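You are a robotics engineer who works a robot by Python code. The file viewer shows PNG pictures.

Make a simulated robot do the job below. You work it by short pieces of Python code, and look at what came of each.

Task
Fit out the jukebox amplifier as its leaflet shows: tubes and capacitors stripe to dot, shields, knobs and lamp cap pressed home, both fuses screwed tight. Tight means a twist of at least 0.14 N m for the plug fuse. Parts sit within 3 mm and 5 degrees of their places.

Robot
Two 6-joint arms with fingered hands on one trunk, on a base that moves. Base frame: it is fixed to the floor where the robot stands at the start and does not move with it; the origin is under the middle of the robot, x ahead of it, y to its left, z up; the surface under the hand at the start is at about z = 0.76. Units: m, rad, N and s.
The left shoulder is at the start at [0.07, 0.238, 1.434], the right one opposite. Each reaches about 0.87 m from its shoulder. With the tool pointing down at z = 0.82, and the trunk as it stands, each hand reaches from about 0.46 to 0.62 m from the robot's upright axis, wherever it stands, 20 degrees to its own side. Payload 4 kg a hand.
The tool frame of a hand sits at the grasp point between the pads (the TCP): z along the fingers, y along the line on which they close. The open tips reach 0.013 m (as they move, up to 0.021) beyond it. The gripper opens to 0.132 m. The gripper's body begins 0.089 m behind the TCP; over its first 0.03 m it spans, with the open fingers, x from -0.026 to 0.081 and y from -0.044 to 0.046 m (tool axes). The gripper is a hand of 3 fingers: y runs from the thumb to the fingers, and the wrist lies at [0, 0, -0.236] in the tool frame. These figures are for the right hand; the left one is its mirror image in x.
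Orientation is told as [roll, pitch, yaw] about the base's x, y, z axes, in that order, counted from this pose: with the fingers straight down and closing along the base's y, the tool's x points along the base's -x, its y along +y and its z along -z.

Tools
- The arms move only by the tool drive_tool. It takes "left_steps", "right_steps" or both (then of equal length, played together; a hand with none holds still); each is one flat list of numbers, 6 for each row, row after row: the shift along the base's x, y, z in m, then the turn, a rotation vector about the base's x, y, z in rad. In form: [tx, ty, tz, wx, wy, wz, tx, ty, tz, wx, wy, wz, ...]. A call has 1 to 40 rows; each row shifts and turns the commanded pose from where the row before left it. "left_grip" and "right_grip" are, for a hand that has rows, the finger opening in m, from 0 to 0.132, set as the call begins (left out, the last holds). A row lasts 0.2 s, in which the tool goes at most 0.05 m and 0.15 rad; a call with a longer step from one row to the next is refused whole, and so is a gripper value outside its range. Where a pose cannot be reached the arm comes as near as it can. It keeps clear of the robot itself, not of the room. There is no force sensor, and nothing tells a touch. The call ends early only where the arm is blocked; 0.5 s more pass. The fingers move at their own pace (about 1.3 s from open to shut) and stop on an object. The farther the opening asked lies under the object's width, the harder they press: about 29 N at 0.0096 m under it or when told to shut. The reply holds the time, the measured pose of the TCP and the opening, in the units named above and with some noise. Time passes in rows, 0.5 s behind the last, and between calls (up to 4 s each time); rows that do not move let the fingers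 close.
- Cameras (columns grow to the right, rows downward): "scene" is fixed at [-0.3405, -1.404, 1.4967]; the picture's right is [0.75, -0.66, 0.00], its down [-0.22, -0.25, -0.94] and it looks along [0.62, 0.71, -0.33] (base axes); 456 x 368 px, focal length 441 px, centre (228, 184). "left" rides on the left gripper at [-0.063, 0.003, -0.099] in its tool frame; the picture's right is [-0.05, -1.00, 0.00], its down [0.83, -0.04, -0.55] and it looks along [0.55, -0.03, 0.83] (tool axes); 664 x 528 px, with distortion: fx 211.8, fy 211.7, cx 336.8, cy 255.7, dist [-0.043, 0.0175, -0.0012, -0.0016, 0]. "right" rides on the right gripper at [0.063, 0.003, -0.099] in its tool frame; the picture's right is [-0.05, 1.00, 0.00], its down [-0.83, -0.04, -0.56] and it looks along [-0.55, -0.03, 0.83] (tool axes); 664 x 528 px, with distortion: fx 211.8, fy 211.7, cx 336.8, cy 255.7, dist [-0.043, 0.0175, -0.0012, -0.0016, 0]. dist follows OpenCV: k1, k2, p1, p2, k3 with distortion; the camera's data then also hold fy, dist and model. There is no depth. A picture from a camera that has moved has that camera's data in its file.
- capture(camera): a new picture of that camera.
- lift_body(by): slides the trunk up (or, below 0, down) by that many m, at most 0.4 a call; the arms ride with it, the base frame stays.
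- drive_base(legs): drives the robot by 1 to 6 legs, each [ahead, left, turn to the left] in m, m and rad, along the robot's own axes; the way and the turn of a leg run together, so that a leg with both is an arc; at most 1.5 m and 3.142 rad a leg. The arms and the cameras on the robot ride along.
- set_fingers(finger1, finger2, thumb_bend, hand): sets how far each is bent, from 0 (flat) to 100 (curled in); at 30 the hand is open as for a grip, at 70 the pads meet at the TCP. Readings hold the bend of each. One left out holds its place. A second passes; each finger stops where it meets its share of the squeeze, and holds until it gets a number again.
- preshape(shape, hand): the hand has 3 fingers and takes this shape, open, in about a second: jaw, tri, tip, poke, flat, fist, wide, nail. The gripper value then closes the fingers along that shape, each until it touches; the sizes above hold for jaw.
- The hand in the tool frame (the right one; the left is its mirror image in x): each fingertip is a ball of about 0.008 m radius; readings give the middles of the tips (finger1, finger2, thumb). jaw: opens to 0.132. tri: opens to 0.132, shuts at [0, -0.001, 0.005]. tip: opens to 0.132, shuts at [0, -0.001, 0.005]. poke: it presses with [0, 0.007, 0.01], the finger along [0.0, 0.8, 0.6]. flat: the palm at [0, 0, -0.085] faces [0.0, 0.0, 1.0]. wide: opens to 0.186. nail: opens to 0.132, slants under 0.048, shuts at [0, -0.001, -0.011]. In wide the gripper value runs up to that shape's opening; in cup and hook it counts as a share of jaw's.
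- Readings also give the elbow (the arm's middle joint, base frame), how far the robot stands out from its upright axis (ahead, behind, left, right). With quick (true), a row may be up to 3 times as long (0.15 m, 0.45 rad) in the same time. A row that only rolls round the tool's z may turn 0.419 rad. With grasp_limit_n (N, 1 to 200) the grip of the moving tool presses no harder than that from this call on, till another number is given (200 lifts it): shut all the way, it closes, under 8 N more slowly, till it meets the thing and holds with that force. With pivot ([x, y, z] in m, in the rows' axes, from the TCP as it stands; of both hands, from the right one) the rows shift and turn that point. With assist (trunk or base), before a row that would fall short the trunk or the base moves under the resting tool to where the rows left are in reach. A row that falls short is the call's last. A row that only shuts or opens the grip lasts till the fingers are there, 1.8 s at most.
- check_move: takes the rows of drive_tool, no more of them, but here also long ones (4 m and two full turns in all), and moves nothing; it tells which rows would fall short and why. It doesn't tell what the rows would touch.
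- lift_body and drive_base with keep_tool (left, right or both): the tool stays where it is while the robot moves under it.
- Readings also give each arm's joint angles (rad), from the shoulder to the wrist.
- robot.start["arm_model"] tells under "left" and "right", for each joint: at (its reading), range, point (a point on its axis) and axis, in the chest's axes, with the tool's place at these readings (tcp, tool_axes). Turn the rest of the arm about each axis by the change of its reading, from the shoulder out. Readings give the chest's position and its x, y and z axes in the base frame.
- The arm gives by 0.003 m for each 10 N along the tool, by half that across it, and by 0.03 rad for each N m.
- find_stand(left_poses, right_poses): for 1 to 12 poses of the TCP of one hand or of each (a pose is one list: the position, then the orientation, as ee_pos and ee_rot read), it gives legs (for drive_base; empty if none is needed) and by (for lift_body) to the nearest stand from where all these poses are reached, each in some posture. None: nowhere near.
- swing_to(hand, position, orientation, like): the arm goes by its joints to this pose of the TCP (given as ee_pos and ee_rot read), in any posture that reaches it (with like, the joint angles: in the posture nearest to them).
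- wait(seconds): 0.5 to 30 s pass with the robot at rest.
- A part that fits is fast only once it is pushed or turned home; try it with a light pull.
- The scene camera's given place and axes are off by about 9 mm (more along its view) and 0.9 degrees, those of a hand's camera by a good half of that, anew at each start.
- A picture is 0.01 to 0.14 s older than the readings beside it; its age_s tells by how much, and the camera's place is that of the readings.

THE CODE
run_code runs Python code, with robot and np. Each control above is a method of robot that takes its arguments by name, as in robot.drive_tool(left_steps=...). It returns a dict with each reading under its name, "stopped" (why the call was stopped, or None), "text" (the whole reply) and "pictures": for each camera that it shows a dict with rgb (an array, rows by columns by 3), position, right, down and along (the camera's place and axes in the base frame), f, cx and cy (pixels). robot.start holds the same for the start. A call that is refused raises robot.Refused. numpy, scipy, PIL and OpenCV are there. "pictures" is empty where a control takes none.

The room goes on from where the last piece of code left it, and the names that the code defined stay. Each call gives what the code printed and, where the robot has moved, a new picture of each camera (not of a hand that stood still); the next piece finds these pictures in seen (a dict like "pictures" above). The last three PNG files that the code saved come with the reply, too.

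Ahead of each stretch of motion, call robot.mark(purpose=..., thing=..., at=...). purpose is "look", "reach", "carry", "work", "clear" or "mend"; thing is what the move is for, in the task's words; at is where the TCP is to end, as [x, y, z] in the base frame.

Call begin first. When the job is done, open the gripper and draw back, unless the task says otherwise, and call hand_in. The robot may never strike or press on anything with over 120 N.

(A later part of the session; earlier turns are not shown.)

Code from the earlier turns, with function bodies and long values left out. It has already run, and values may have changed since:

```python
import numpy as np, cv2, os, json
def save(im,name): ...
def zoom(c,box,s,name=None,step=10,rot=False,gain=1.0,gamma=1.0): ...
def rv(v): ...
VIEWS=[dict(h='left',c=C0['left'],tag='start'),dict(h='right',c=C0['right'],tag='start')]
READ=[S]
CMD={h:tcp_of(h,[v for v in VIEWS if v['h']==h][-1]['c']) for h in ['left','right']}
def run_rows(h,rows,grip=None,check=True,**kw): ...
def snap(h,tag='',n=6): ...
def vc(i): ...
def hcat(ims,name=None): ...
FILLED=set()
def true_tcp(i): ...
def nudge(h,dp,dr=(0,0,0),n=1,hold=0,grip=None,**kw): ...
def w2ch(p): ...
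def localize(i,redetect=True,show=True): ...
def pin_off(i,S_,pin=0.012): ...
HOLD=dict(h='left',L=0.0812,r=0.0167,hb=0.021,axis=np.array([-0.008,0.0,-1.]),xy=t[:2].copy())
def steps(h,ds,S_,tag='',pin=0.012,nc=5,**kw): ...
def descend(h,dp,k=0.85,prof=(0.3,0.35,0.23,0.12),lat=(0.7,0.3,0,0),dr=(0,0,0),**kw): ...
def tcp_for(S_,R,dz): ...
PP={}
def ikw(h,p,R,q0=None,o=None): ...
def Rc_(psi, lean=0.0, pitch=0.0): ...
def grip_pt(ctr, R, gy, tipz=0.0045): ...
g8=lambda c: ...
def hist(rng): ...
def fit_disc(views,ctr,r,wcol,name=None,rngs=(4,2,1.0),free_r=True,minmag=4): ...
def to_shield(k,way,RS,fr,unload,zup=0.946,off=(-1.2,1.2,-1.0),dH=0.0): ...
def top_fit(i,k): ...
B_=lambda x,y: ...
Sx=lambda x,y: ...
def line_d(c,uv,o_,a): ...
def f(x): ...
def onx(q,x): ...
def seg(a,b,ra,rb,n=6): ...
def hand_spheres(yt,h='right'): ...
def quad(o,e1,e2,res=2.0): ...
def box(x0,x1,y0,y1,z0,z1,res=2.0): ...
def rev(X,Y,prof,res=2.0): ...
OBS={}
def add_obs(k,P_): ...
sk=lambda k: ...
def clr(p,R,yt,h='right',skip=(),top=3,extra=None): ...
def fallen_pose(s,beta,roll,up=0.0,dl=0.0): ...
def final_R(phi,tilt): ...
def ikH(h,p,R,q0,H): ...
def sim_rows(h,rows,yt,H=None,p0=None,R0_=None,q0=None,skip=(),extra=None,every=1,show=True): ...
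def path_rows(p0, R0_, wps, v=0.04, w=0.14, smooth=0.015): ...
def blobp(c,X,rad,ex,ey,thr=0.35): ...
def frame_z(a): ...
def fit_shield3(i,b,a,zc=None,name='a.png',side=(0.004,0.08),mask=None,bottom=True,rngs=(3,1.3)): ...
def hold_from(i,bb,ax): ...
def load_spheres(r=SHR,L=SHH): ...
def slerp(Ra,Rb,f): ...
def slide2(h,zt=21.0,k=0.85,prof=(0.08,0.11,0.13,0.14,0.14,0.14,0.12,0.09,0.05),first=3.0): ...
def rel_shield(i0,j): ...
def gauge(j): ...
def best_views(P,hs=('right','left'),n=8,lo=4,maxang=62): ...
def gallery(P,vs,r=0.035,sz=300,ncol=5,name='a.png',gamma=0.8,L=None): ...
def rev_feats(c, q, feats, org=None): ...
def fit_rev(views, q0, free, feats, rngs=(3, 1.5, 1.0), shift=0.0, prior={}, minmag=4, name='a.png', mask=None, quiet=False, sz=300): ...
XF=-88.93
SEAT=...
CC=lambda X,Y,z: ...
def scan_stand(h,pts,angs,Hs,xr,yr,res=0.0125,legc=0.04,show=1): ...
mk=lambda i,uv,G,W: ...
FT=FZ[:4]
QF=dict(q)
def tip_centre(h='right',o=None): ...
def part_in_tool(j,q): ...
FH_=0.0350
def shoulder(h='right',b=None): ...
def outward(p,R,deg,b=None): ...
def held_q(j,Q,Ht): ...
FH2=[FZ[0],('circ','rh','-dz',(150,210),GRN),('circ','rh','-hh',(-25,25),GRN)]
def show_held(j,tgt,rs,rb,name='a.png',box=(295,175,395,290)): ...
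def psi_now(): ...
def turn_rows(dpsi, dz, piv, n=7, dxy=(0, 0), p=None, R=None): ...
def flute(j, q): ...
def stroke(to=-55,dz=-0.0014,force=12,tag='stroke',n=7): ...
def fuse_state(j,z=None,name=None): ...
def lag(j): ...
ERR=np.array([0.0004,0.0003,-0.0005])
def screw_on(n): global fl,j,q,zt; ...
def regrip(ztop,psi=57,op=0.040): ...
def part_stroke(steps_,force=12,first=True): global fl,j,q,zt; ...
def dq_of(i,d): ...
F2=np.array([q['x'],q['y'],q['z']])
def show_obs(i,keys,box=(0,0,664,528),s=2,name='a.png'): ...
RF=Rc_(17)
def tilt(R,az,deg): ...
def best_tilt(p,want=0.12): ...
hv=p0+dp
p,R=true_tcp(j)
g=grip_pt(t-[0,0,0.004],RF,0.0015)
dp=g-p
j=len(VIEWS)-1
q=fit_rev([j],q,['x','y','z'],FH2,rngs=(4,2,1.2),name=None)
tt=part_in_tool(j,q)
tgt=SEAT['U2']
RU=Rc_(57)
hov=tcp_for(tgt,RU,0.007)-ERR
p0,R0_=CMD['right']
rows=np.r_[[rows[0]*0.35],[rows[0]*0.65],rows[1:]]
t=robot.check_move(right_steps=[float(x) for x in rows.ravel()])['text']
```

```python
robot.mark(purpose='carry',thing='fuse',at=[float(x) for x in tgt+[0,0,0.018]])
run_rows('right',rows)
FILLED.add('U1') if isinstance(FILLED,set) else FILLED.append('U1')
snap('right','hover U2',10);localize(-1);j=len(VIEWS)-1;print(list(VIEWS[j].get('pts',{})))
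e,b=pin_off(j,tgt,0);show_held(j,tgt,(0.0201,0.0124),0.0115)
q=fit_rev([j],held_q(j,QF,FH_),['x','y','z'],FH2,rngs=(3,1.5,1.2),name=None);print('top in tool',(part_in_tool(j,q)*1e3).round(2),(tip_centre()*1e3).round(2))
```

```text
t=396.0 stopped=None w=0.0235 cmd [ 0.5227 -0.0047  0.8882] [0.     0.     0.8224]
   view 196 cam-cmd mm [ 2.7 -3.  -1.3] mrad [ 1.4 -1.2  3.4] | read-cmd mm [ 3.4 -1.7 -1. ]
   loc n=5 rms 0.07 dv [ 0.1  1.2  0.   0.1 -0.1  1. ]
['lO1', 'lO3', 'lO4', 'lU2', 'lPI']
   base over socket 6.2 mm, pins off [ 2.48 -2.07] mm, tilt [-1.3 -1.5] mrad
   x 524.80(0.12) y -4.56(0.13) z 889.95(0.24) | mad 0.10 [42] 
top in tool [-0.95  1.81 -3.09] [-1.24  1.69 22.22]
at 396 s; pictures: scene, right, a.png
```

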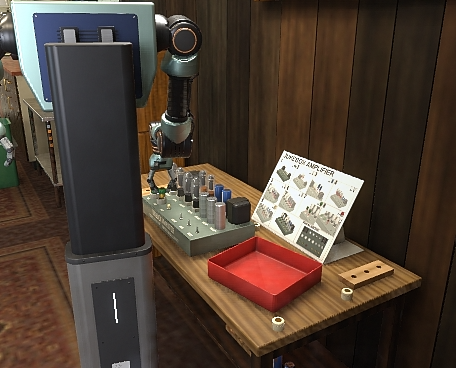

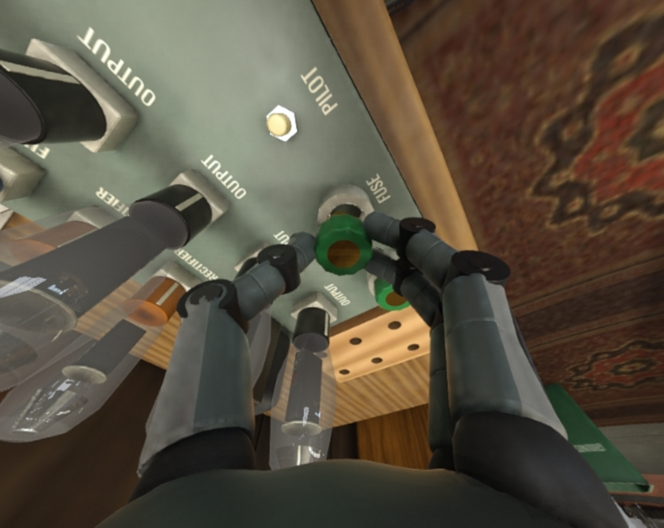

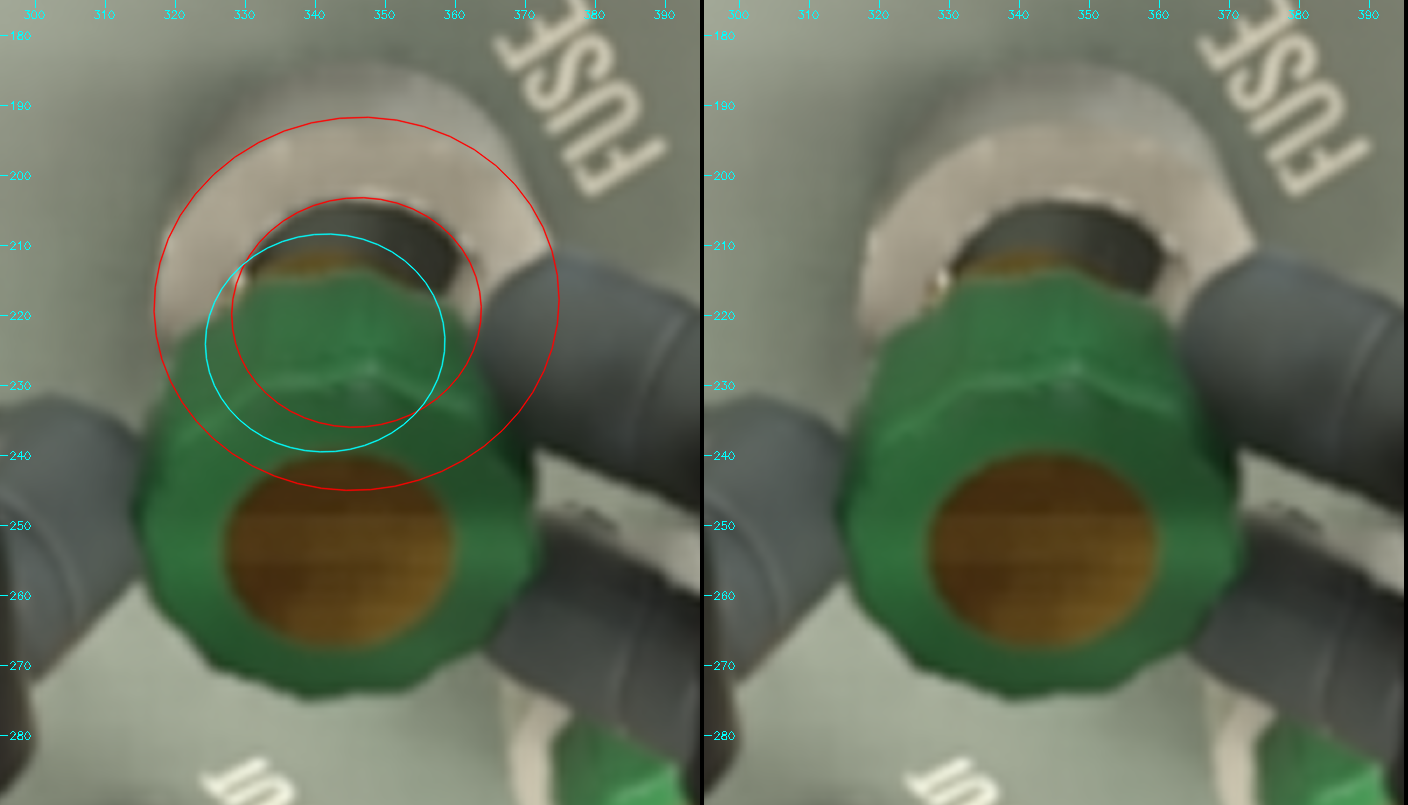

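```python
HOLD['xy']=np.array([-0.0004,0.0017]);e,b=pin_off(j,tgt,0)
e,b=steps('right',[[-e[0]*800,-e[1]*800,-2.5],[0,0,-2.3]],tgt,pin=0,nc=10);j=len(VIEWS)-1
show_held(j,tgt,(0.0201,0.0124),0.0115)
```

```text
base over socket 6.2 mm, pins off [ 2.8  -1.28] mm, tilt [-1.3 -1.5] mrad
t=396.8 stopped=None w=0.0235 cmd [ 0.5204 -0.0037  0.8834] [0.     0.     0.8224]
   view 197 cam-cmd mm [ 3.1 -2.4 -0.7] mrad [ 0.5 -1.4  3.6] | read-cmd mm [ 1.8 -2.9 -0.5]
   loc n=5 rms 0.08 dv [-1.4  0.8 -0.1  0.3  0.   0.7]
   moved [-3.37  1.19 -4.26] [-0.6 -0.1 -0.1] true-cmd [ 1.7  -1.64 -0.76] [ 0.8 -1.4  4.3]
   base over socket 1.9 mm, pins off [-0.57 -0.11] mm, tilt [-1.4 -0.8] mrad
at 397 s; pictures: scene, right, a.png
```

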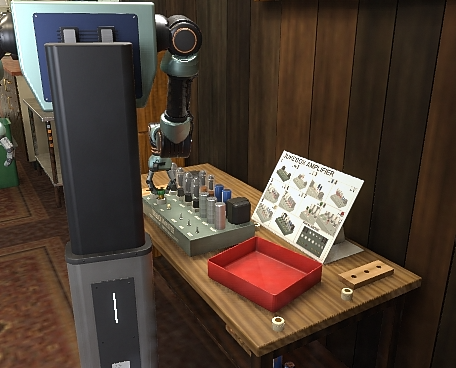

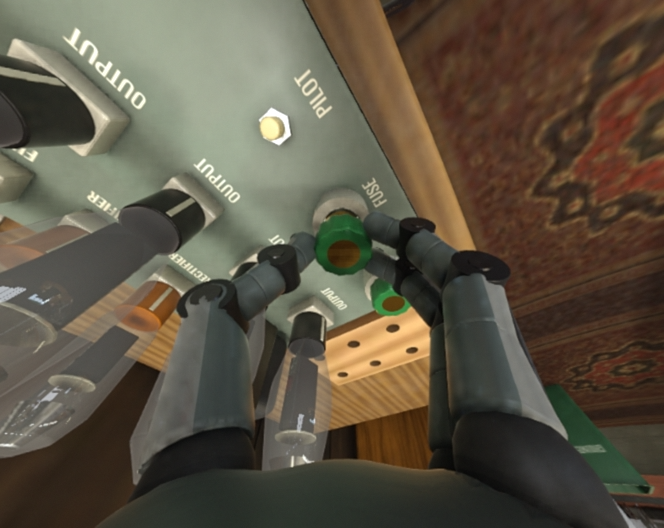

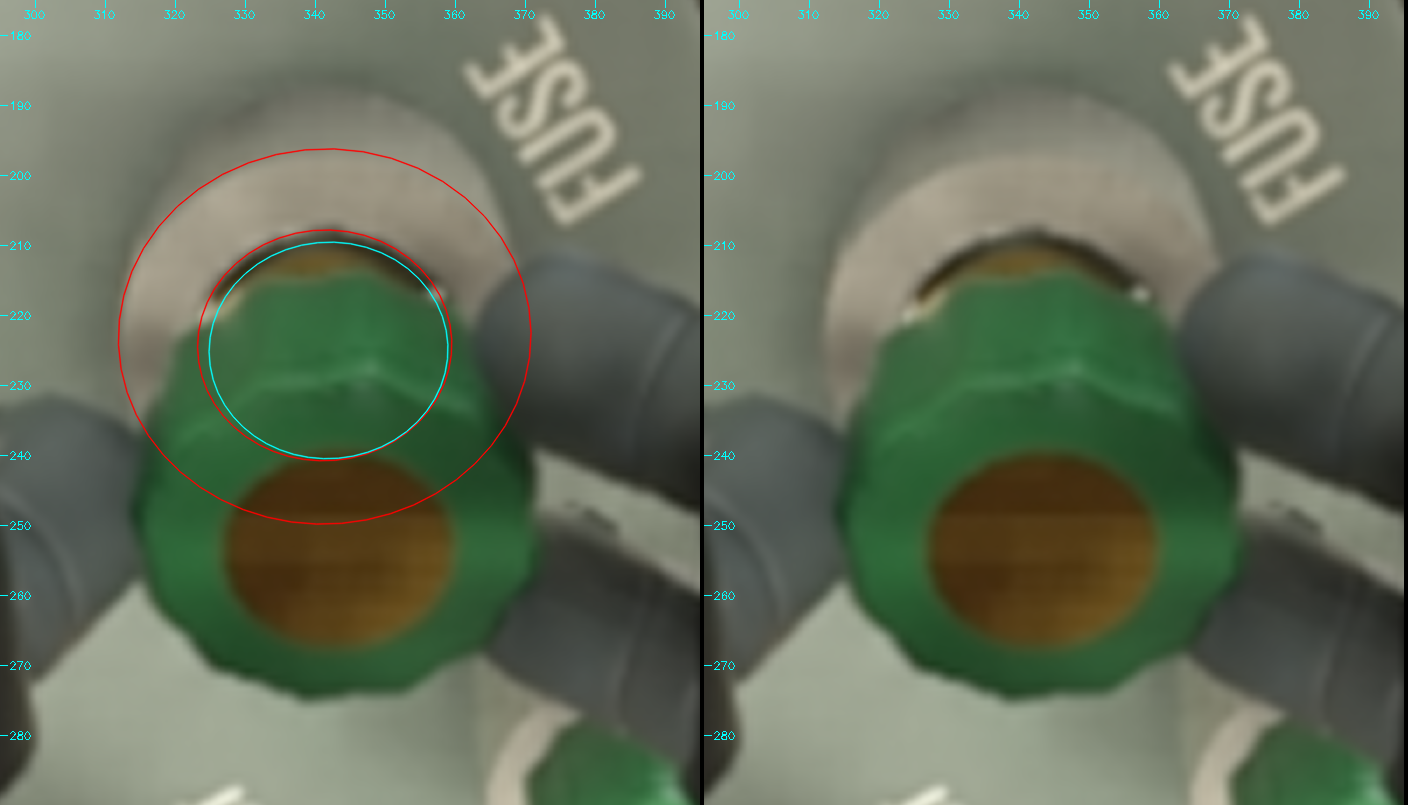

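```python
e,b=steps('right',[[0.2,0,-3.5],[0,0,-3.5],[0,0,-2.6]],tgt,pin=0,nc=10);j=len(VIEWS)-1
show_held(j,tgt,(0.0201,0.0124),0.0115);q=fuse_state(j,0.879)
```

```text
t=397.6 stopped=None w=0.0235 cmd [ 0.5206 -0.0037  0.8738] [0.     0.     0.8224]
   view 198 cam-cmd mm [ 2.1 -1.6  0.7] mrad [1.9 0.6 4.5] | read-cmd mm [ 2.8 -1.9  0.9]
   loc n=4 rms 0.07 dv [ 0.   0.4  0.3 -0.1 -0.3  0.2]
   moved [ 0.65  0.38 -7.83] [1.  1.7 0.4] true-cmd [ 2.15 -1.26  1.  ] [1.8 0.3 4.6]
   base over socket -5.9 mm, pins off [0.02 0.31] mm, tilt [ 0.3 -1.8] mrad
   fuse top z 877.72 (on axis 879.24) off [0.64 0.88] | in tool [-1.3  1.7 -2.9] | flute 16.7 (amp 0.33) in hand 19.5 | psi 57.27
at 398 s; pictures: scene, right, a.png
```

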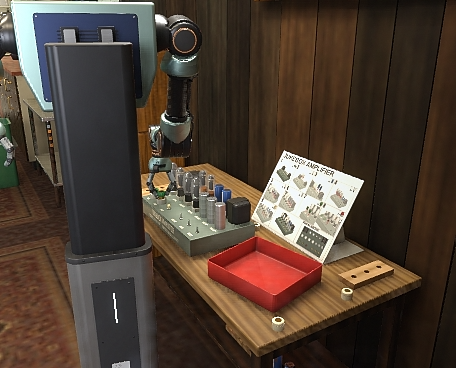

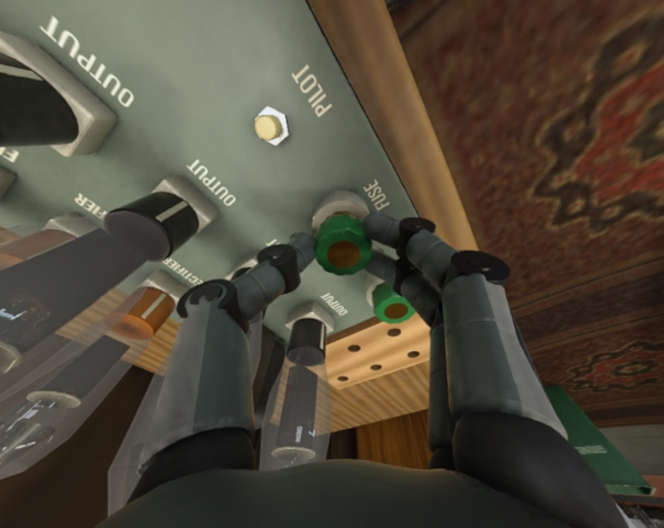

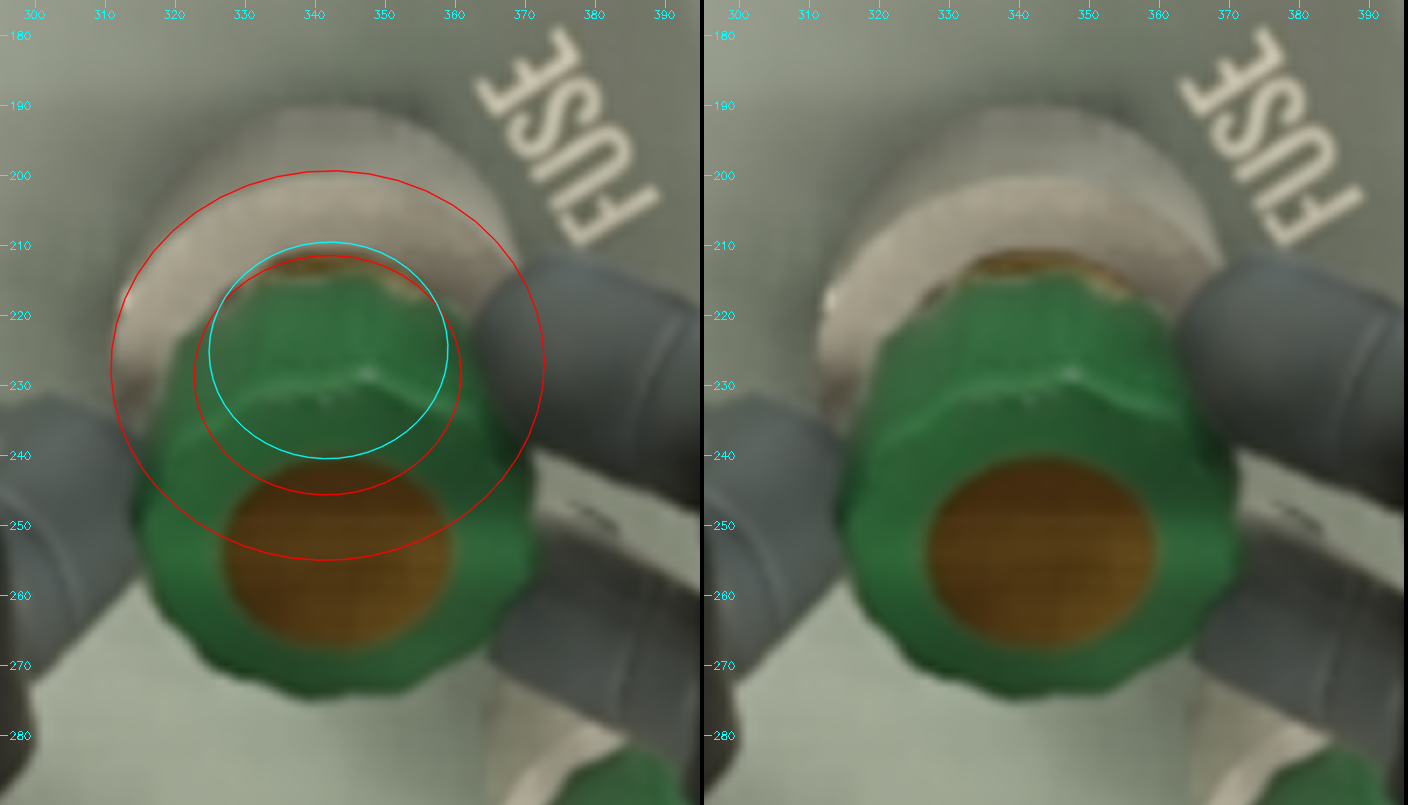

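```python
p=CMD['right'][0];robot.mark(purpose='work',thing='fuse',at=[float(p[0]),float(p[1]),0.8645])
PIV=np.array([0.0001,0.0016]);ERR=np.array([0.0018,-0.0013,-0.0007])
fl=q['fl'];zt=q['zax']
run_rows('right',turn_rows(-112,-0.0010,PIV),check=False)
snap('right','stroke 1',10);localize(-1);j=len(VIEWS)-1;q=fuse_state(j,zt-0.001);print('err',((true_tcp(j)[0]-CMD['right'][0])*1e3).round(2),'lag',lag(j),'adv',(zt-q['zax'])*1e3,'slip',(q['fl']-fl+112+15)%30-15)
fl=q['fl'];adv=zt-q['zax'];zt=q['zax']
if adv>0.0007:
    regrip(zt);snap('right','regrip',8);localize(-1);j=len(VIEWS)-1;print(((true_tcp(j)[0]-CMD['right'][0])*1e3).round(2));q=fuse_state(j,zt)
```

```text
t=399.4 stopped=None w=0.0241 cmd [ 0.518  -0.0034  0.8728] [-0.      0.     -1.1324]
   view 199 cam-cmd mm [ 2.7 -0.4 -0.5] mrad [-5.5 -0.9 -3.3] | read-cmd mm [ 2.9 -1.   0.4]
   loc n=7 rms 0.13 dv [-0.2 -0.1  0.9  1.1  0.   2.1]
   fuse top z 877.86 (on axis 877.84) off [0.13 0.08] | in tool [-0.3  1.4 -4.7] | flute 25.0 (amp 0.30) in hand 20.0 | psi -55.07
err [ 2.49 -0.58  0.42] lag -1.1627109039829833 adv 1.3946641925488557 slip 0.21392392037890318
t=402.1 stopped=None w=0.0385 cmd [ 0.5212 -0.0034  0.8743] [0.     0.     0.8224]
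   view 200 cam-cmd mm [ 2.2 -2.3 -1.6] mrad [1.4 0.3 2.3] | read-cmd mm [ 1.4 -3.3 -0.2]
   loc n=4 rms 0.09 dv [-0.8  0.2  0.4 -0.2  0.   0.5]
[ 1.38 -2.05 -1.15]
   fuse top z 876.58 (on axis 878.07) off [0.58 0.87] | in tool [-1.8  2.  -3.4] | flute 24.3 (amp 0.31) in hand 27.1 | psi 57.16
at 402 s; pictures: scene, right
```

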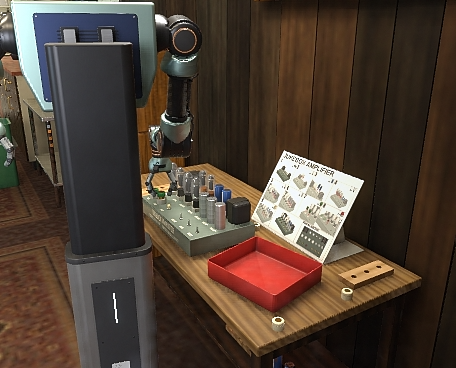

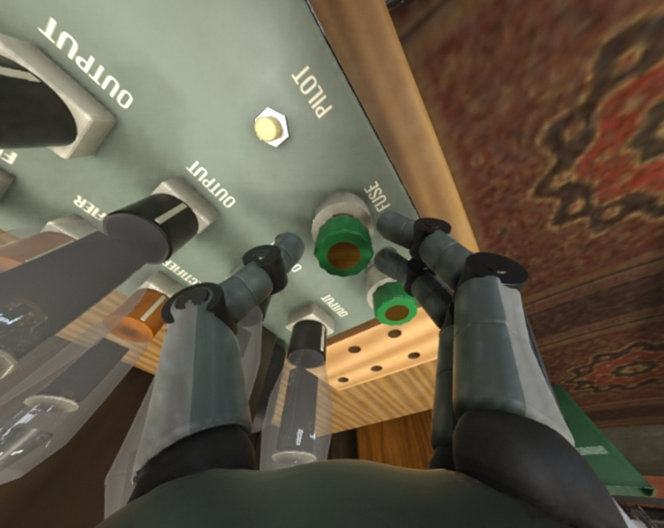

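```python
j=stroke(dz=-0.0012);q=fuse_state(j,zt-0.001);adv=zt-q['zax'];print('adv',adv*1e3,'slip',(q['fl']-fl+112+15)%30-15);zt=q['zax'];fl=q['fl']
if adv>0.0007: print(screw_on(7))
```

```text
t=405.0 stopped=None w=0.0259 cmd [ 0.5185 -0.0032  0.8731] [-0.      0.     -1.1324]
   view 201 cam-cmd mm [ 0.9 -1.3 -0.1] mrad [-4.4  0.6 -6.3] | read-cmd mm [ 0.4 -2.1 -0.7]
   loc n=7 rms 0.12 dv [ 0.3  0.4 -0.7  1.2  0.1  4.2]
   err [ 1.18 -0.89 -0.83] roll lag -2.1 mrad
   fuse top z 876.83 (on axis 876.85) off [0.1  0.05] | in tool [-0.5  2.1 -4.5] | flute 3.6 (amp 0.33) in hand 28.8 | psi -55.12
adv 0.9967105406460952 slip 0.6853275253028244
t=407.6 stopped=None w=0.0395 cmd [ 0.5212 -0.0034  0.8733] [0.     0.     0.8224]
t=410.5 stopped=None w=0.0258 cmd [ 0.5185 -0.0032  0.8721] [-0.      0.     -1.1324]
   view 202 cam-cmd mm [ 2.3 -2.1 -1. ] mrad [-2.5 -0.3 -4.2] | read-cmd mm [ 0.7 -1.5 -0.6]
   loc n=7 rms 0.11 dv [-0.2  1.2 -0.   0.7  0.2  4.6]
   err [ 2.07 -0.87 -1.01] roll lag 0.4 mrad
   fuse top z 875.65 (on axis 875.73) off [0.16 0.03] | in tool [-0.2  1.3 -4.5] | flute 11.8 (amp 0.30) in hand 6.8 | psi -54.97
   advance 1.11 slip mod 30 0.2 [[0.0122, 0.0204, 0.0051], [-0.0122, 0.0213, 0.0047], [-0.0001, -0.021, 0.0036]]
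t=413.1 stopped=None w=0.0402 cmd [ 0.5212 -0.0034  0.8722] [0.     0.     0.8224]
t=416.0 stopped=None w=0.0259 cmd [ 0.5185 -0.0032  0.871 ] [-0.      0.     -1.1324]
   view 203 cam-cmd mm [ 1.4 -0.2 -0.3] mrad [-2.3  3.  -1.1] | read-cmd mm [ 0.3 -0.9 -2. ]
   loc n=6 rms 0.11 dv [ 0.4 -0.2 -0.3  0.3  0.1  3.4]
   err [ 1.77 -0.37 -0.57] roll lag 2.3 mrad
   fuse top z 874.64 (on axis 874.70) off [0.18 0.05] | in tool [-0.8  1.4 -4.2] | flute 20.8 (amp 0.31) in hand 15.7 | psi -54.87
   advance 1.03 slip mod 30 1.0 [[0.0124, 0.0203, 0.0052], [-0.0121, 0.0205, 0.0043], [-0.0002, -0.0213, 0.0037]]
t=418.7 stopped=None w=0.0396 cmd [ 0.5212 -0.0034  0.8712] [0.     0.     0.8224]
t=421.5 stopped=None w=0.0262 cmd [ 0.5185 -0.0032  0.87  ] [-0.      0.     -1.1324]
   view 204 cam-cmd mm [ 1.5 -0.8 -1.7] mrad [ 3.9 -1.9  1.2] | read-cmd mm [ 1.5 -0.4 -2.3]
   loc n=6 rms 0.12 dv [0.3 0.4 0.3 0.2 0.1 2.7]
   err [ 1.74 -0.44 -1.37] roll lag 3.9 mrad
   fuse top z 873.46 (on axis 873.55) off [0.15 0.  ] | in tool [-0.8  1.4 -4.8] | flute 29.4 (amp 0.31) in hand 24.2 | psi -54.78
   advance 1.15 slip mod 30 0.6 [[0.0123, 0.0211, 0.0053], [-0.0122, 0.0205, 0.0054], [0.0001, -0.0208, 0.0037]]
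t=424.4 stopped=None w=0.0396 cmd [ 0.5212 -0.0034  0.87  ] [0.     0.     0.8224]
t=427.2 stopped=None w=0.0262 cmd [ 0.5185 -0.0032  0.8688] [-0.      0.     -1.1324]
   view 205 cam-cmd mm [ 2.1 -0.4 -2.8] mrad [ 4.1 -4.9 -1.3] | read-cmd mm [ 1.9 -0.9 -1.2]
   loc n=7 rms 0.12 dv [ 0.1  0.5  0.8 -0.4  0.1  6.9]
   err [ 2.27  0.11 -1.95] roll lag 5.6 mrad
   fuse top z 872.16 (on axis 872.41) off [ 0.17 -0.12] | in tool [-1.2  0.7 -5.3] | flute 7.6 (amp 0.30) in hand 2.3 | psi -54.68
   advance 1.14 slip mod 30 0.2 [[0.0117, 0.0197, 0.0051], [-0.0122, 0.0213, 0.0048], [-0.0004, -0.0208, 0.003]]
t=429.7 stopped=None w=0.0408 cmd [ 0.5212 -0.0034  0.8689] [0.     0.     0.8224]
t=432.6 stopped=None w=0.0252 cmd [ 0.5185 -0.0032  0.8677] [-0.      0.     -1.1324]
   view 206 cam-cmd mm [ 3. -3. -1.] mrad [-0.4 -2.5 -0.1] | read-cmd mm [ 2.9 -1.8 -1.8]
   loc n=7 rms 0.13 dv [-1.   1.3 -0.6  1.4  0.3  2. ]
   err [ 1.94 -1.62 -1.59] roll lag 2.0 mrad
   fuse top z 871.26 (on axis 871.29) off [0.14 0.05] | in tool [ 0.4  1.8 -5.1] | flute 16.1 (amp 0.31) in hand 11.0 | psi -54.89
   advance 1.12 slip mod 30 0.5 [[0.0113, 0.0208, 0.0052], [-0.0128, 0.0217, 0.0056], [0.0003, -0.0201, 0.0038]]
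t=435.4 stopped=None w=0.0394 cmd [ 0.5212 -0.0034  0.8678] [0.     0.     0.8224]
t=438.4 stopped=None w=0.0255 cmd [ 0.5185 -0.0032  0.8666] [-0.      0.     -1.1324]
   view 207 cam-cmd mm [ 1.1  0.1 -2. ] mrad [ 0.7 -1.2 -2.5] | read-cmd mm [ 0.4 -0.6 -1. ]
   loc n=7 rms 0.14 dv [ 0.2 -0.  -0.   1.9  0.4  5.1]
   err [ 1.28  0.03 -2.01] roll lag 2.6 mrad
   fuse top z 869.79 (on axis 869.84) off [ 0.02 -0.03] | in tool [-1.4  1.5 -5.2] | flute 23.5 (amp 0.29) in hand 18.3 | psi -54.85
   advance 1.45 slip mod 30 -0.6 [[0.0119, 0.0201, 0.0044], [-0.0125, 0.0219, 0.005], [0.0003, -0.0201, 0.0042]]
t=441.1 stopped=None w=0.0395 cmd [ 0.5212 -0.0034  0.8663] [0.     0.     0.8224]
t=444.0 stopped=None w=0.0246 cmd [ 0.5185 -0.0032  0.8651] [-0.      0.     -1.1324]
   view 208 cam-cmd mm [ 2.1 -0.1 -1.6] mrad [ 6.1  0.9 -5.1] | read-cmd mm [1.6 1.2 0.3]
   loc n=7 rms 0.13 dv [-0.2  0.4  0.6 -0.1  0.1  6.2]
   err [ 1.89  0.27 -1.03] roll lag 1.1 mrad
   fuse top z 868.85 (on axis 869.05) off [ 0.18 -0.09] | in tool [-1.4  1.  -4.7] | flute 29.7 (amp 0.31) in hand 24.7 | psi -54.94
   advance 0.79 slip mod 30 -1.7 [[0.0125, 0.0196, 0.0049], [-0.0118, 0.0207, 0.0068], [-0.0001, -0.0208, 0.0035]]
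False
at 444 s; pictures: scene, right
```

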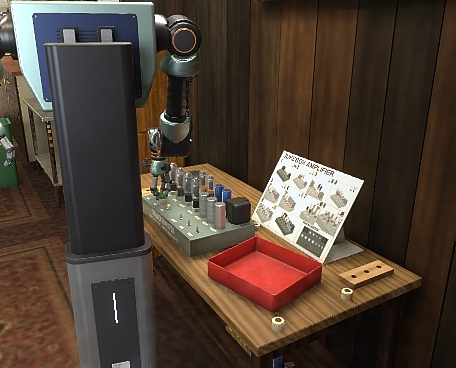

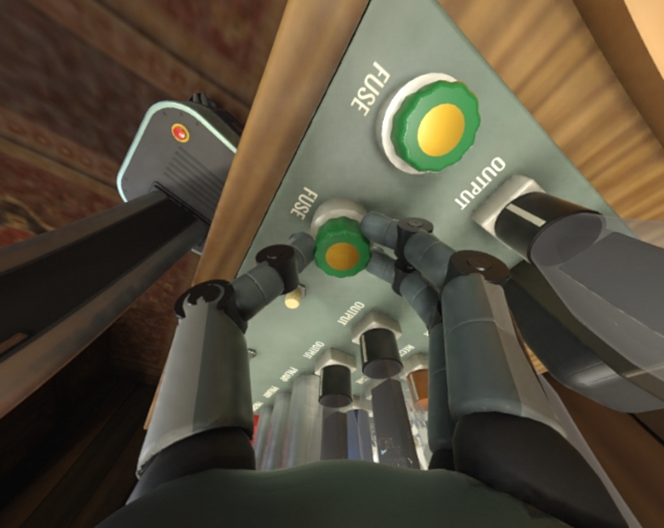

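```python
def j7res(i):
    v=VIEWS[i];qq=np.array(v['read']['right_joint angles']);p,R=true_tcp(i);q1,_=ikw('right',p,R,qq,v['read']);qi,_=ikw('right',v['cmd'][0],v['cmd'][1],qq,v['read']);return ((q1-qi)*1e3).round(1)
regrip(zt);tot=0;n0=len(VIEWS)
for k,d in enumerate([-46,-12,-12,-12,-14]):
    f0=fl;r=part_stroke([d],force=18,first=(k==0));turned=-(d+((fl-f0-d+10)%30-10));tot+=turned;print('   >>> turned %.1f total %.1f'%(turned,tot),j7res(len(VIEWS)-1))
    if turned<-d*0.4: break
```

```text
t=446.6 stopped=None w=0.0391 cmd [ 0.5212 -0.0034  0.8656] [0.     0.     0.8224]
t=448.9 stopped=None w=0.0241 cmd [ 0.5201 -0.004   0.8651] [0.     0.     0.0196]
   view 209 cam-cmd mm [-0.3 -1.3 -1.3] mrad [ 0.2 -2.3 -4.6] | read-cmd mm [-0.1 -1.4 -2.7]
   loc n=6 rms 0.09 dv [ 0.6  0.5 -0.6  1.5 -0.2  3.6]
   fuse top z 866.32 (on axis 868.12) off [1.5 0.2] | in tool [-2.9  1.3 -3.1] | flute 11.7 (amp 0.35) in hand 0.7 | psi 10.94
   err [ 0.29 -0.81 -1.85] lag -1.0 slip -2.1 [[0.0114, 0.0202, 0.0045], [-0.0123, 0.0218, 0.0056], [0.0001, -0.0197, 0.0039]]
   >>> turned 48.1 total 48.1 [-3.   0.6  0.  -2.  -1.   7.6  1.1]
t=449.6 stopped=None w=0.0241 cmd [ 0.5197 -0.004   0.865 ] [ 0.      0.     -0.1899]
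   view 210 cam-cmd mm [ 0.5 -0.5 -2.1] mrad [ 5.3 -0.7  3.9] | read-cmd mm [-0.1 -1.4 -2.7]
   loc n=7 rms 0.15 dv [-0.3 -0.3  0.4  0.5  0.9  1.4]
   fuse top z 866.80 (on axis 868.24) off [ 1.11 -0.07] | in tool [-2.7  1.6 -3.5] | flute 0.9 (amp 0.37) in hand 1.6 | psi -0.70
   err [ 0.21 -0.83 -1.69] lag 5.3 slip 1.2 [[0.0114, 0.0202, 0.0045], [-0.0123, 0.0218, 0.0056], [0.0001, -0.0197, 0.0039]]
   >>> turned 10.8 total 58.8 [-5.5  2.6  0.   1.8  5.   9.  -6.3]
t=450.3 stopped=None w=0.0241 cmd [ 0.5194 -0.0039  0.8649] [ 0.      0.     -0.3993]
   view 211 cam-cmd mm [-0.5 -1.3 -3. ] mrad [ 1.9 -0.8  9.8] | read-cmd mm [-0.5 -0.2 -1.3]
   loc n=7 rms 0.12 dv [ 0.7  0.9  1.3  1.3 -0.2  1.9]
   fuse top z 866.98 (on axis 868.28) off [ 0.94 -0.2 ] | in tool [-2.6  1.5 -3.8] | flute 21.0 (amp 0.33) in hand 3.3 | psi -12.33
   err [ 0.28 -0.39 -1.7 ] lag 11.7 slip 2.0 [[0.0114, 0.0202, 0.0045], [-0.0123, 0.0218, 0.0056], [0.0001, -0.0197, 0.0039]]
   >>> turned 10.0 total 68.8 [ -2.5   1.3   0.   -2.1   1.7   8.1 -12. ]
t=451.1 stopped=None w=0.0239 cmd [ 0.5191 -0.0038  0.8647] [ 0.      0.     -0.6088]
   view 212 cam-cmd mm [-0.7 -0.  -0.6] mrad [ 3.4 -5.3  7.7] | read-cmd mm [-1.2 -0.5 -1. ]
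   loc n=7 rms 0.08 dv [-0.3  1.1 -0.9  0.5  0.2  0.7]
   fuse top z 867.78 (on axis 868.19) off [ 0.3  -0.07] | in tool [-3.9  1.4 -4.5] | flute 16.8 (amp 0.36) in hand 11.3 | psi -24.52
   err [-1.02  1.03 -1.47] lag 8.3 slip 7.8 [[0.0119, 0.0187, 0.0049], [-0.0119, 0.0214, 0.0049], [0.0001, -0.0197, 0.0039]]
   >>> turned 4.2 total 73.0 [-1.7 -4.7  0.  -2.9 -7.8 10.1 -6.6]
at 451 s; pictures: scene, right
```

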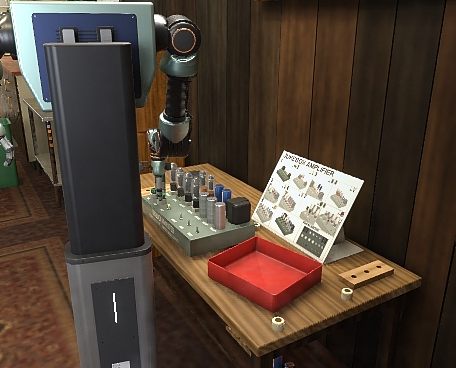

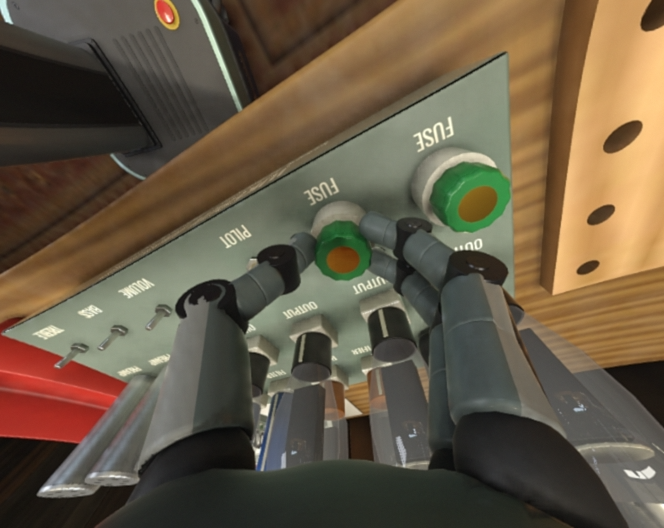

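```python
f0=fl;d=-14;r=part_stroke([d],force=18,first=False);turned=-(d+((fl-f0-d+10)%30-10));print('turned',turned,j7res(len(VIEWS)-1))
```

```text
t=451.9 stopped=None w=0.0240 cmd [ 0.5188 -0.0035  0.8646] [ 0.      0.     -0.8531]
   view 213 cam-cmd mm [-0.9  1.2 -0.9] mrad [6.  3.4 6.9] | read-cmd mm [-1.2  0.3 -1. ]
   loc n=7 rms 0.10 dv [ 0.2  0.1 -0.1  0.2  0.4  1.6]
   fuse top z 868.27 (on axis 868.20) off [0.07 0.15] | in tool [-3.4  2.  -4.7] | flute 16.6 (amp 0.30) in hand 25.1 | psi -38.51
   err [-0.76  1.25 -1.01] lag 8.5 slip 13.8 [[0.0129, 0.0172, 0.0042], [-0.0121, 0.0227, 0.0057], [-0.0004, -0.0198, 0.0033]]
turned 0.20621373087556094 [ 0.2  0.6  0.  -3.5  6.5  7.4 -9. ]
at 452 s; pictures: scene, right
```

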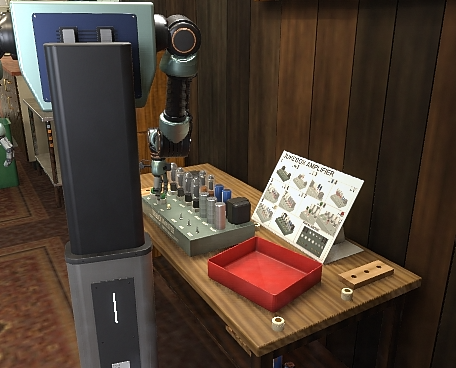

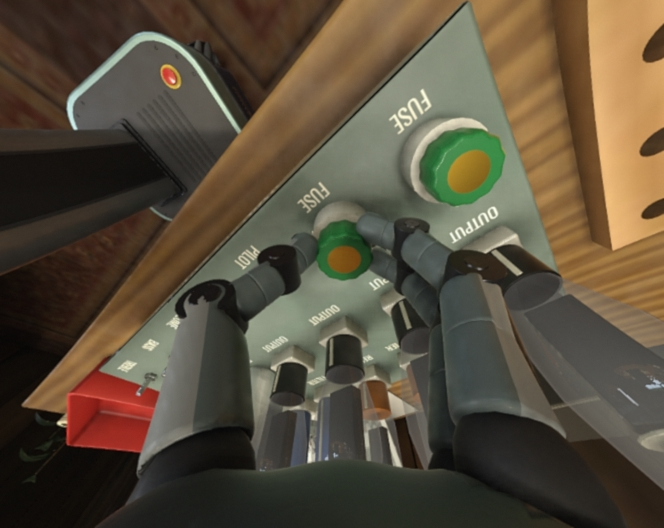

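```python
P=PP['lamp']-[0,0,0.005];gallery(P,[192,193,194,195,159,43,44,13,25,111],r=0.02,name='a.png',gamma=0.75)
c=vc(194);save(zoom(c,(510,260,590,320),14,gamma=0.75),'b.png')
```

```text
at 452 s; pictures: a.png, b.png
```

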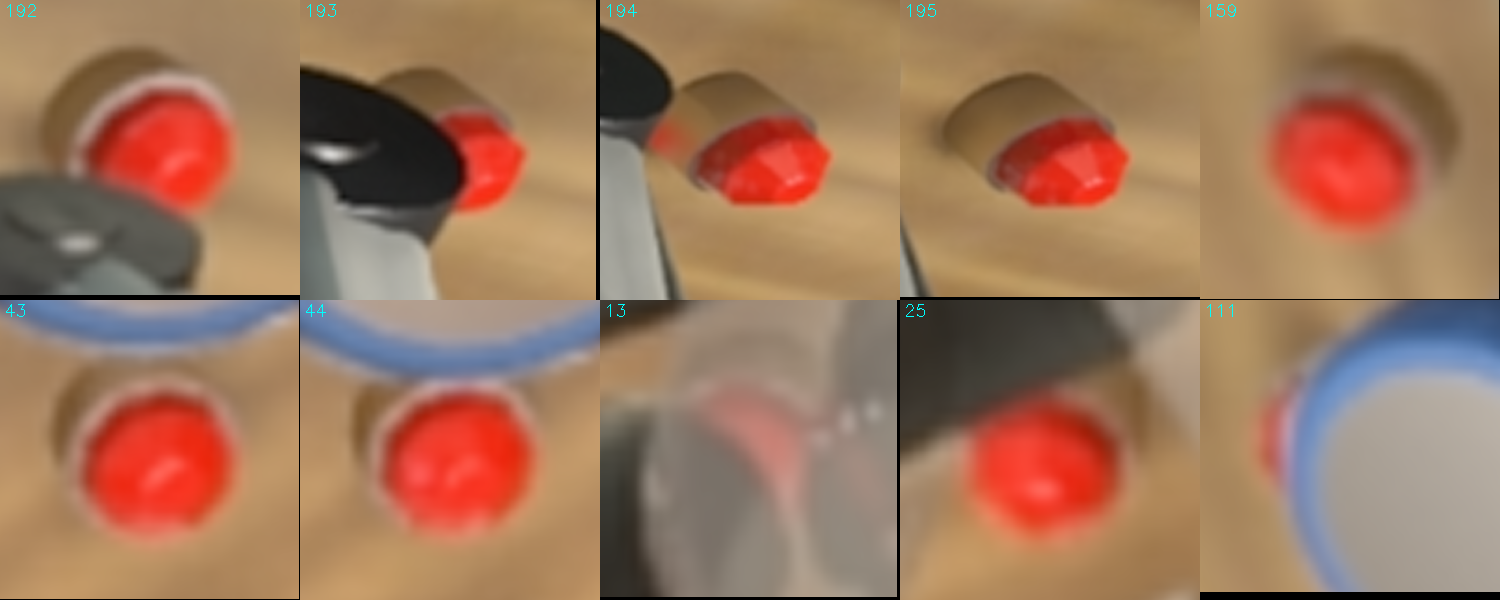

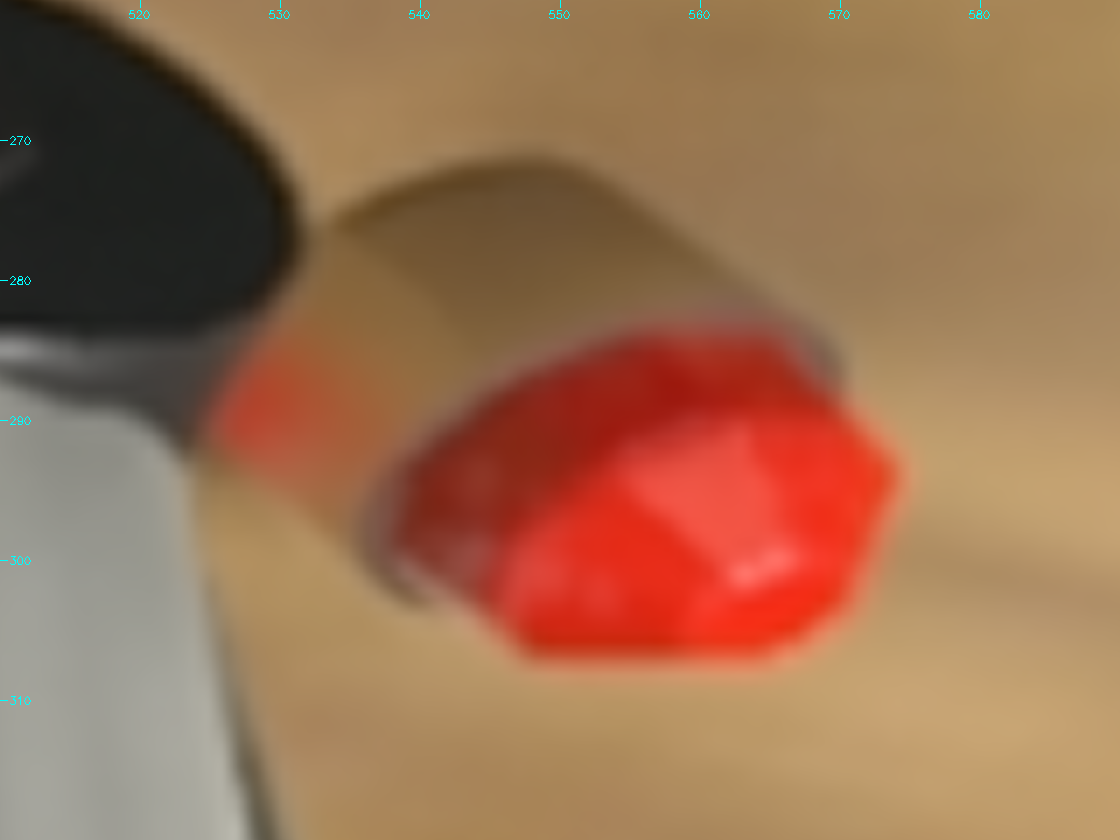

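```python
RED=np.array([1.0,-1.0,0.0])
LZ=[('circ','rc',0,(-70,70),(.33,.33,.33)),('side','rc',0.002,'hc-0.002'),('circ','rj','hc',(-75,75),-RED),('circ','rj2','hj',(110,250),-RED)]
q0=dict(x=PP['lamp'][0],y=PP['lamp'][1],z=0.761,rc=0.0115,hc=0.013,rj=0.010,rj2=0.010,hj=0.018,tx=0.,ty=0.)
mk=lambda i,uv,G,W:~((i==192)&(uv[:,1]>216))
QL=fit_rev([195,192,159,43],q0,['x','y','rc','hc','rj','rj2','hj'],LZ,rngs=(4,2,1.3),shift=1.0,mask=mk,name='a.png',minmag=2.5);print(w2ch([QL['x'],QL['y'],0.761])*1e3)
L0=np.array([QL['x'],QL['y'],0.761])
add_obs('U2',rev(XF,112.68,[(20,831),(20,850),(16,850),(16,867),(0,868)]))
def Rlean(psi,th): return Rc_(psi)@rv(np.array([0,np.radians(th),0]))
for psi in (150,160,170,180,-170,-160,-150,-45,-35,0,20,35,45):
    s='%d:'%psi
    for th in (-20,-10,0,10,20):
        R=Rlean(psi,th);g=grip_pt(L0+[0,0,0.016],R,0.003)
        c_=min(min(x for x in clr(g+[0,0,z],R,22,skip=('lamp',),top=4) if x[1]!='table') for z in (0,0.02,0.05));s+='  %d: %.0f %s/%s'%(th,*c_)
    print(s)
print(Rlean(180,10)[:,2],Rlean(180,10)[:,0])
```

```text
x 756.83(0.24) y -227.65(0.31) rc 11.93(0.06) hc 12.09(0.18) rj 8.46(0.20) rj2 8.07(0.26) hj 20.15(0.30) | mad 0.12 [41, 25, 39, 39] [-1.5  0.1 -0.2 -0.   0.   0.1  0.   0. ]
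[181.12961675 -67.53729535 761.        ]
150:  -20: -14 leaflet/cam  -10: -1 leaflet/cam  0: 15 chassis/f21  10: 7 chassis/f21  20: -2 chassis/f22
160:  -20: -14 leaflet/cam  -10: -6 leaflet/cam  0: 16 leaflet/cam  10: 12 chassis/f22  20: -2 F1/box
170:  -20: -13 leaflet/cam  -10: -8 leaflet/cam  0: 15 leaflet/cam  10: 16 F1/box  20: -4 F1/neck
180:  -20: -11 leaflet/cam  -10: -8 leaflet/cam  0: 15 leaflet/cam  10: 15 F1/box  20: -4 F1/box
-170:  -20: 4 leaflet/cam  -10: 4 leaflet/cam  0: 14 leaflet/f10  10: 16 leaflet/f10  20: 2 F1/neck
-160:  -20: 9 leaflet/f11  -10: 11 leaflet/f10  0: 12 leaflet/f10  10: 13 leaflet/f10  20: 2 F2/neck
-150:  -20: 5 leaflet/f11  -10: 9 leaflet/f10  0: 10 leaflet/f10  10: 11 leaflet/f10  20: 2 F2/box
-45:  -20: -13 R2/cam  -10: 1 R2/cam  0: 11 leaflet/f20  10: 10 leaflet/f20  20: 8 leaflet/f21
-35:  -20: -14 R2/cam  -10: -1 F1/cam  0: 4 F1/cam  10: 13 leaflet/f20  20: 13 leaflet/f20
0:  -20: -14 F1/cam  -10: -14 F1/cam  0: -2 F1/cam  10: 18 F1/cam  20: 10 leaflet/box
20:  -20: -7 F2/cam  -10: -11 F2/cam  0: 0 F2/cam  10: 20 leaflet/th0  20: 17 leaflet/box
35:  -20: -11 F2/cam  -10: -9 F2/cam  0: 4 F2/cam  10: 15 leaflet/th0  20: 11 leaflet/th1
45:  -20: -13 trR/cam  -10: -0 trR/cam  0: 8 chassis/f11  10: 12 leaflet/th0  20: 7 leaflet/th1
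[ 0.17107331 -0.0297928  -0.98480775] [ 0.97020497 -0.16896337  0.17364818]
at 452 s; pictures: a.png
```

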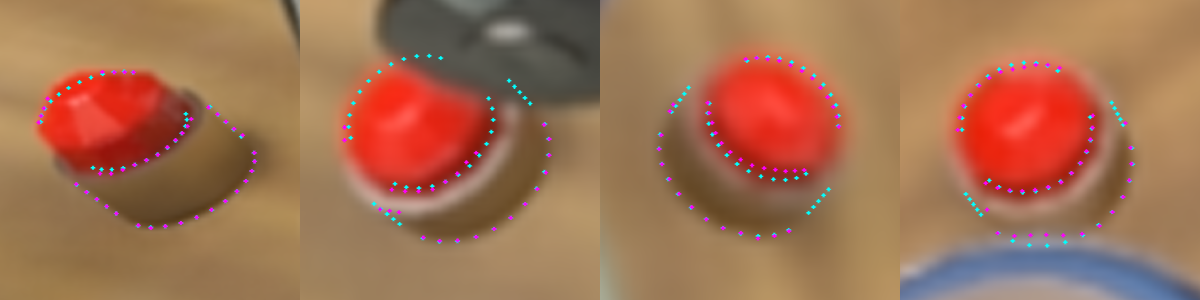

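```python
RL=Rc_(-170);gL=grip_pt(L0+[0,0,0.0142],RL,0.003);off=np.array([0.002,-0.0013,-0.001])
p0,R0_=CMD['right'];hov=gL+[0,0,0.045]-off
rows=path_rows(p0,R0_,[(p0+[0,0,0.036],R0_),(CC(-110,10,0.935),Rc_(-38)),(CC(-82,-98,0.968),Rc_(-55)),(CC(20,-133,0.973),Rc_(-100)),(CC(160,-122,0.965),tilt(Rc_(-158),-90,5)),(CC(182,-85,0.92),RL),(hov+[0,0,0.04],RL),(hov,RL)],v=0.038,w=0.14,smooth=0.02)
t=robot.check_move(right_steps=[float(x) for x in rows.ravel()])['text'];print(len(rows),t)
_=sim_rows('right',rows,28)
print(clr(gL,RL,24,skip=('lamp',),top=5),ikw('right',gL,RL,_[2]))
```

```text
27 every row is in reach
right fingertips at the last pose, as now bent (base frame): [[0.769, -0.243, 0.816], [0.745, -0.249, 0.814], [0.756, -0.206, 0.817]]
0 [-92. 112. 885.] [ 0.18 -0.06  1.37 -0.05 -1.55  0.44] dq 0.06  [(9.7, 'U2', 'f20'), (20.6, 'U1', 'f10')]
1 [-95.  93. 907.] [ 0.11 -0.06  1.53 -0.06 -1.64  0.43] dq 0.16  [(23.9, 'O2', 'f21'), (27.2, 'U2', 'f10')]
2 [-101.   59.  919.] [-0.   -0.06  1.69 -0.06 -1.69  0.41] dq 0.16  [(36.9, 'O2', 'f21'), (40.0, 'U2', 'f10')]
3 [-107.   24.  930.] [-0.11 -0.06  1.84 -0.06 -1.73  0.4 ] dq 0.15  [(42.0, 'O3', 'f20'), (63.1, 'O2', 'f21')]
4 [-105.  -10.  941.] [-0.21 -0.03  1.97 -0.02 -1.76  0.45] dq 0.13  [(47.3, 'O3', 'f21'), (50.6, 'O4', 'f20')]
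5 [-96. -44. 951.] [-0.3   0.06  2.08  0.06 -1.77  0.59] dq 0.13  [(35.1, 'O4', 'f20'), (64.0, 'P1', 'f20')]
6 [-87. -78. 962.] [-0.4   0.17  2.18  0.16 -1.77  0.75] dq 0.16  [(41.7, 'O4', 'f20'), (45.4, 'P1', 'f20')]
7 [ -75. -100.  968.] [-0.48  0.31  2.23  0.28 -1.73  0.95] dq 0.20  [(40.5, 'P1', 'f20'), (47.9, 'O4', 'f10')]
8 [ -57. -106.  969.] [-0.5   0.44  2.23  0.39 -1.68  1.16] dq 0.21  [(36.6, 'P1', 'f20'), (43.5, 'O4', 'f10')]
9 [ -40. -112.  970.] [-0.52  0.57  2.22  0.49 -1.62  1.36] dq 0.20  [(36.6, 'P1', 'f10'), (38.5, 'P2', 'f20')]
10 [ -22. -118.  971.] [-0.55  0.7   2.21  0.58 -1.54  1.56] dq 0.20  [(37.4, 'P1', 'f10'), (37.7, 'P2', 'f20')]
11 [  -5. -124.  972.] [-0.59  0.83  2.19  0.67 -1.44  1.75] dq 0.19  [(39.4, 'P2', 'f20'), (40.7, 'P1', 'f10')]
12 [  13. -130.  973.] [-0.64  0.97  2.17  0.75 -1.33  1.93] dq 0.19  [(39.4, 'P2', 'th0'), (42.5, 'F2', 'f10')]
13 [  31. -132.  972.] [-0.66  1.06  2.13  0.82 -1.26  2.08] dq 0.15  [(37.3, 'F2', 'f10'), (39.0, 'P2', 'th0')]
14 [  49. -131.  971.] [-0.65  1.11  2.09  0.87 -1.23  2.19] dq 0.11  [(35.4, 'F2', 'f10'), (41.5, 'P2', 'th0')]
15 [  68. -129.  970.] [-0.63  1.14  2.03  0.91 -1.22  2.29] dq 0.10  [(36.1, 'F2', 'f10'), (42.7, 'trR', 'f20')]
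16 [  87. -128.  969.] [-0.61  1.16  1.98  0.95 -1.21  2.38] dq 0.09  [(31.7, 'F2', 'th0'), (42.0, 'trR', 'f20')]
17 [ 105. -126.  968.] [-0.58  1.16  1.92  0.99 -1.21  2.46] dq 0.08  [(30.4, 'F2', 'th0'), (41.3, 'trR', 'f20')]
18 [ 124. -125.  967.] [-0.54  1.16  1.86  1.02 -1.23  2.53] dq 0.07  [(29.9, 'F2', 'th0'), (41.8, 'trR', 'f20')]
19 [ 142. -123.  966.] [-0.49  1.14  1.79  1.04 -1.25  2.59] dq 0.07  [(38.9, 'F2', 'th0'), (46.3, 'trR', 'f20')]
20 [ 160. -120.  962.] [-0.43  1.1   1.71  1.04 -1.28  2.65] dq 0.08  [(51.5, 'trR', 'f20'), (53.2, 'F2', 'th0')]
21 [174. -99. 937.] [-0.31  0.96  1.58  0.95 -1.3   2.64] dq 0.15  [(50.5, 'trR', 'f20'), (62.2, 'F1', 'th0')]
22 [181. -81. 908.] [-0.2   0.83  1.44  0.86 -1.29  2.61] dq 0.14  [(57.1, 'trR', 'f21'), (65.7, 'F1', 'th1')]
23 [179. -68. 873.] [-0.1   0.71  1.3   0.75 -1.27  2.53] dq 0.14  [(55.0, 'chassis', 'f20'), (55.1, 'trR', 'f21')]
24 [178. -64. 838.] [-0.02  0.63  1.14  0.68 -1.21  2.45] dq 0.16  [(41.5, 'chassis', 'f20'), (44.0, 'F1', 'box')]
25 [178. -64. 824.] [ 0.01  0.6   1.07  0.66 -1.17  2.41] dq 0.07  [(31.5, 'lamp', 'f10'), (37.4, 'F1', 'box')]
26 [178. -64. 821.] [ 0.02  0.59  1.05  0.66 -1.17  2.41] dq 0.02  [(28.7, 'lamp', 'f10'), (36.3, 'F1', 'box')]
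worst (9.7, 'U2', 'f20', 0)
[(1.7, 'table', 'f10'), (13.3, 'leaflet', 'f10'), (35.6, 'F1', 'box'), (38.2, 'knob3', 'f21'), (38.3, 'chassis', 'th1')] (array([ 0.15699044,  0.51847105,  0.        ,  0.74407427,  0.61566791, -1.01857326,  2.27006717]), np.float64(1.1185106092566368e-05))
at 452 s; pictures: scene
```

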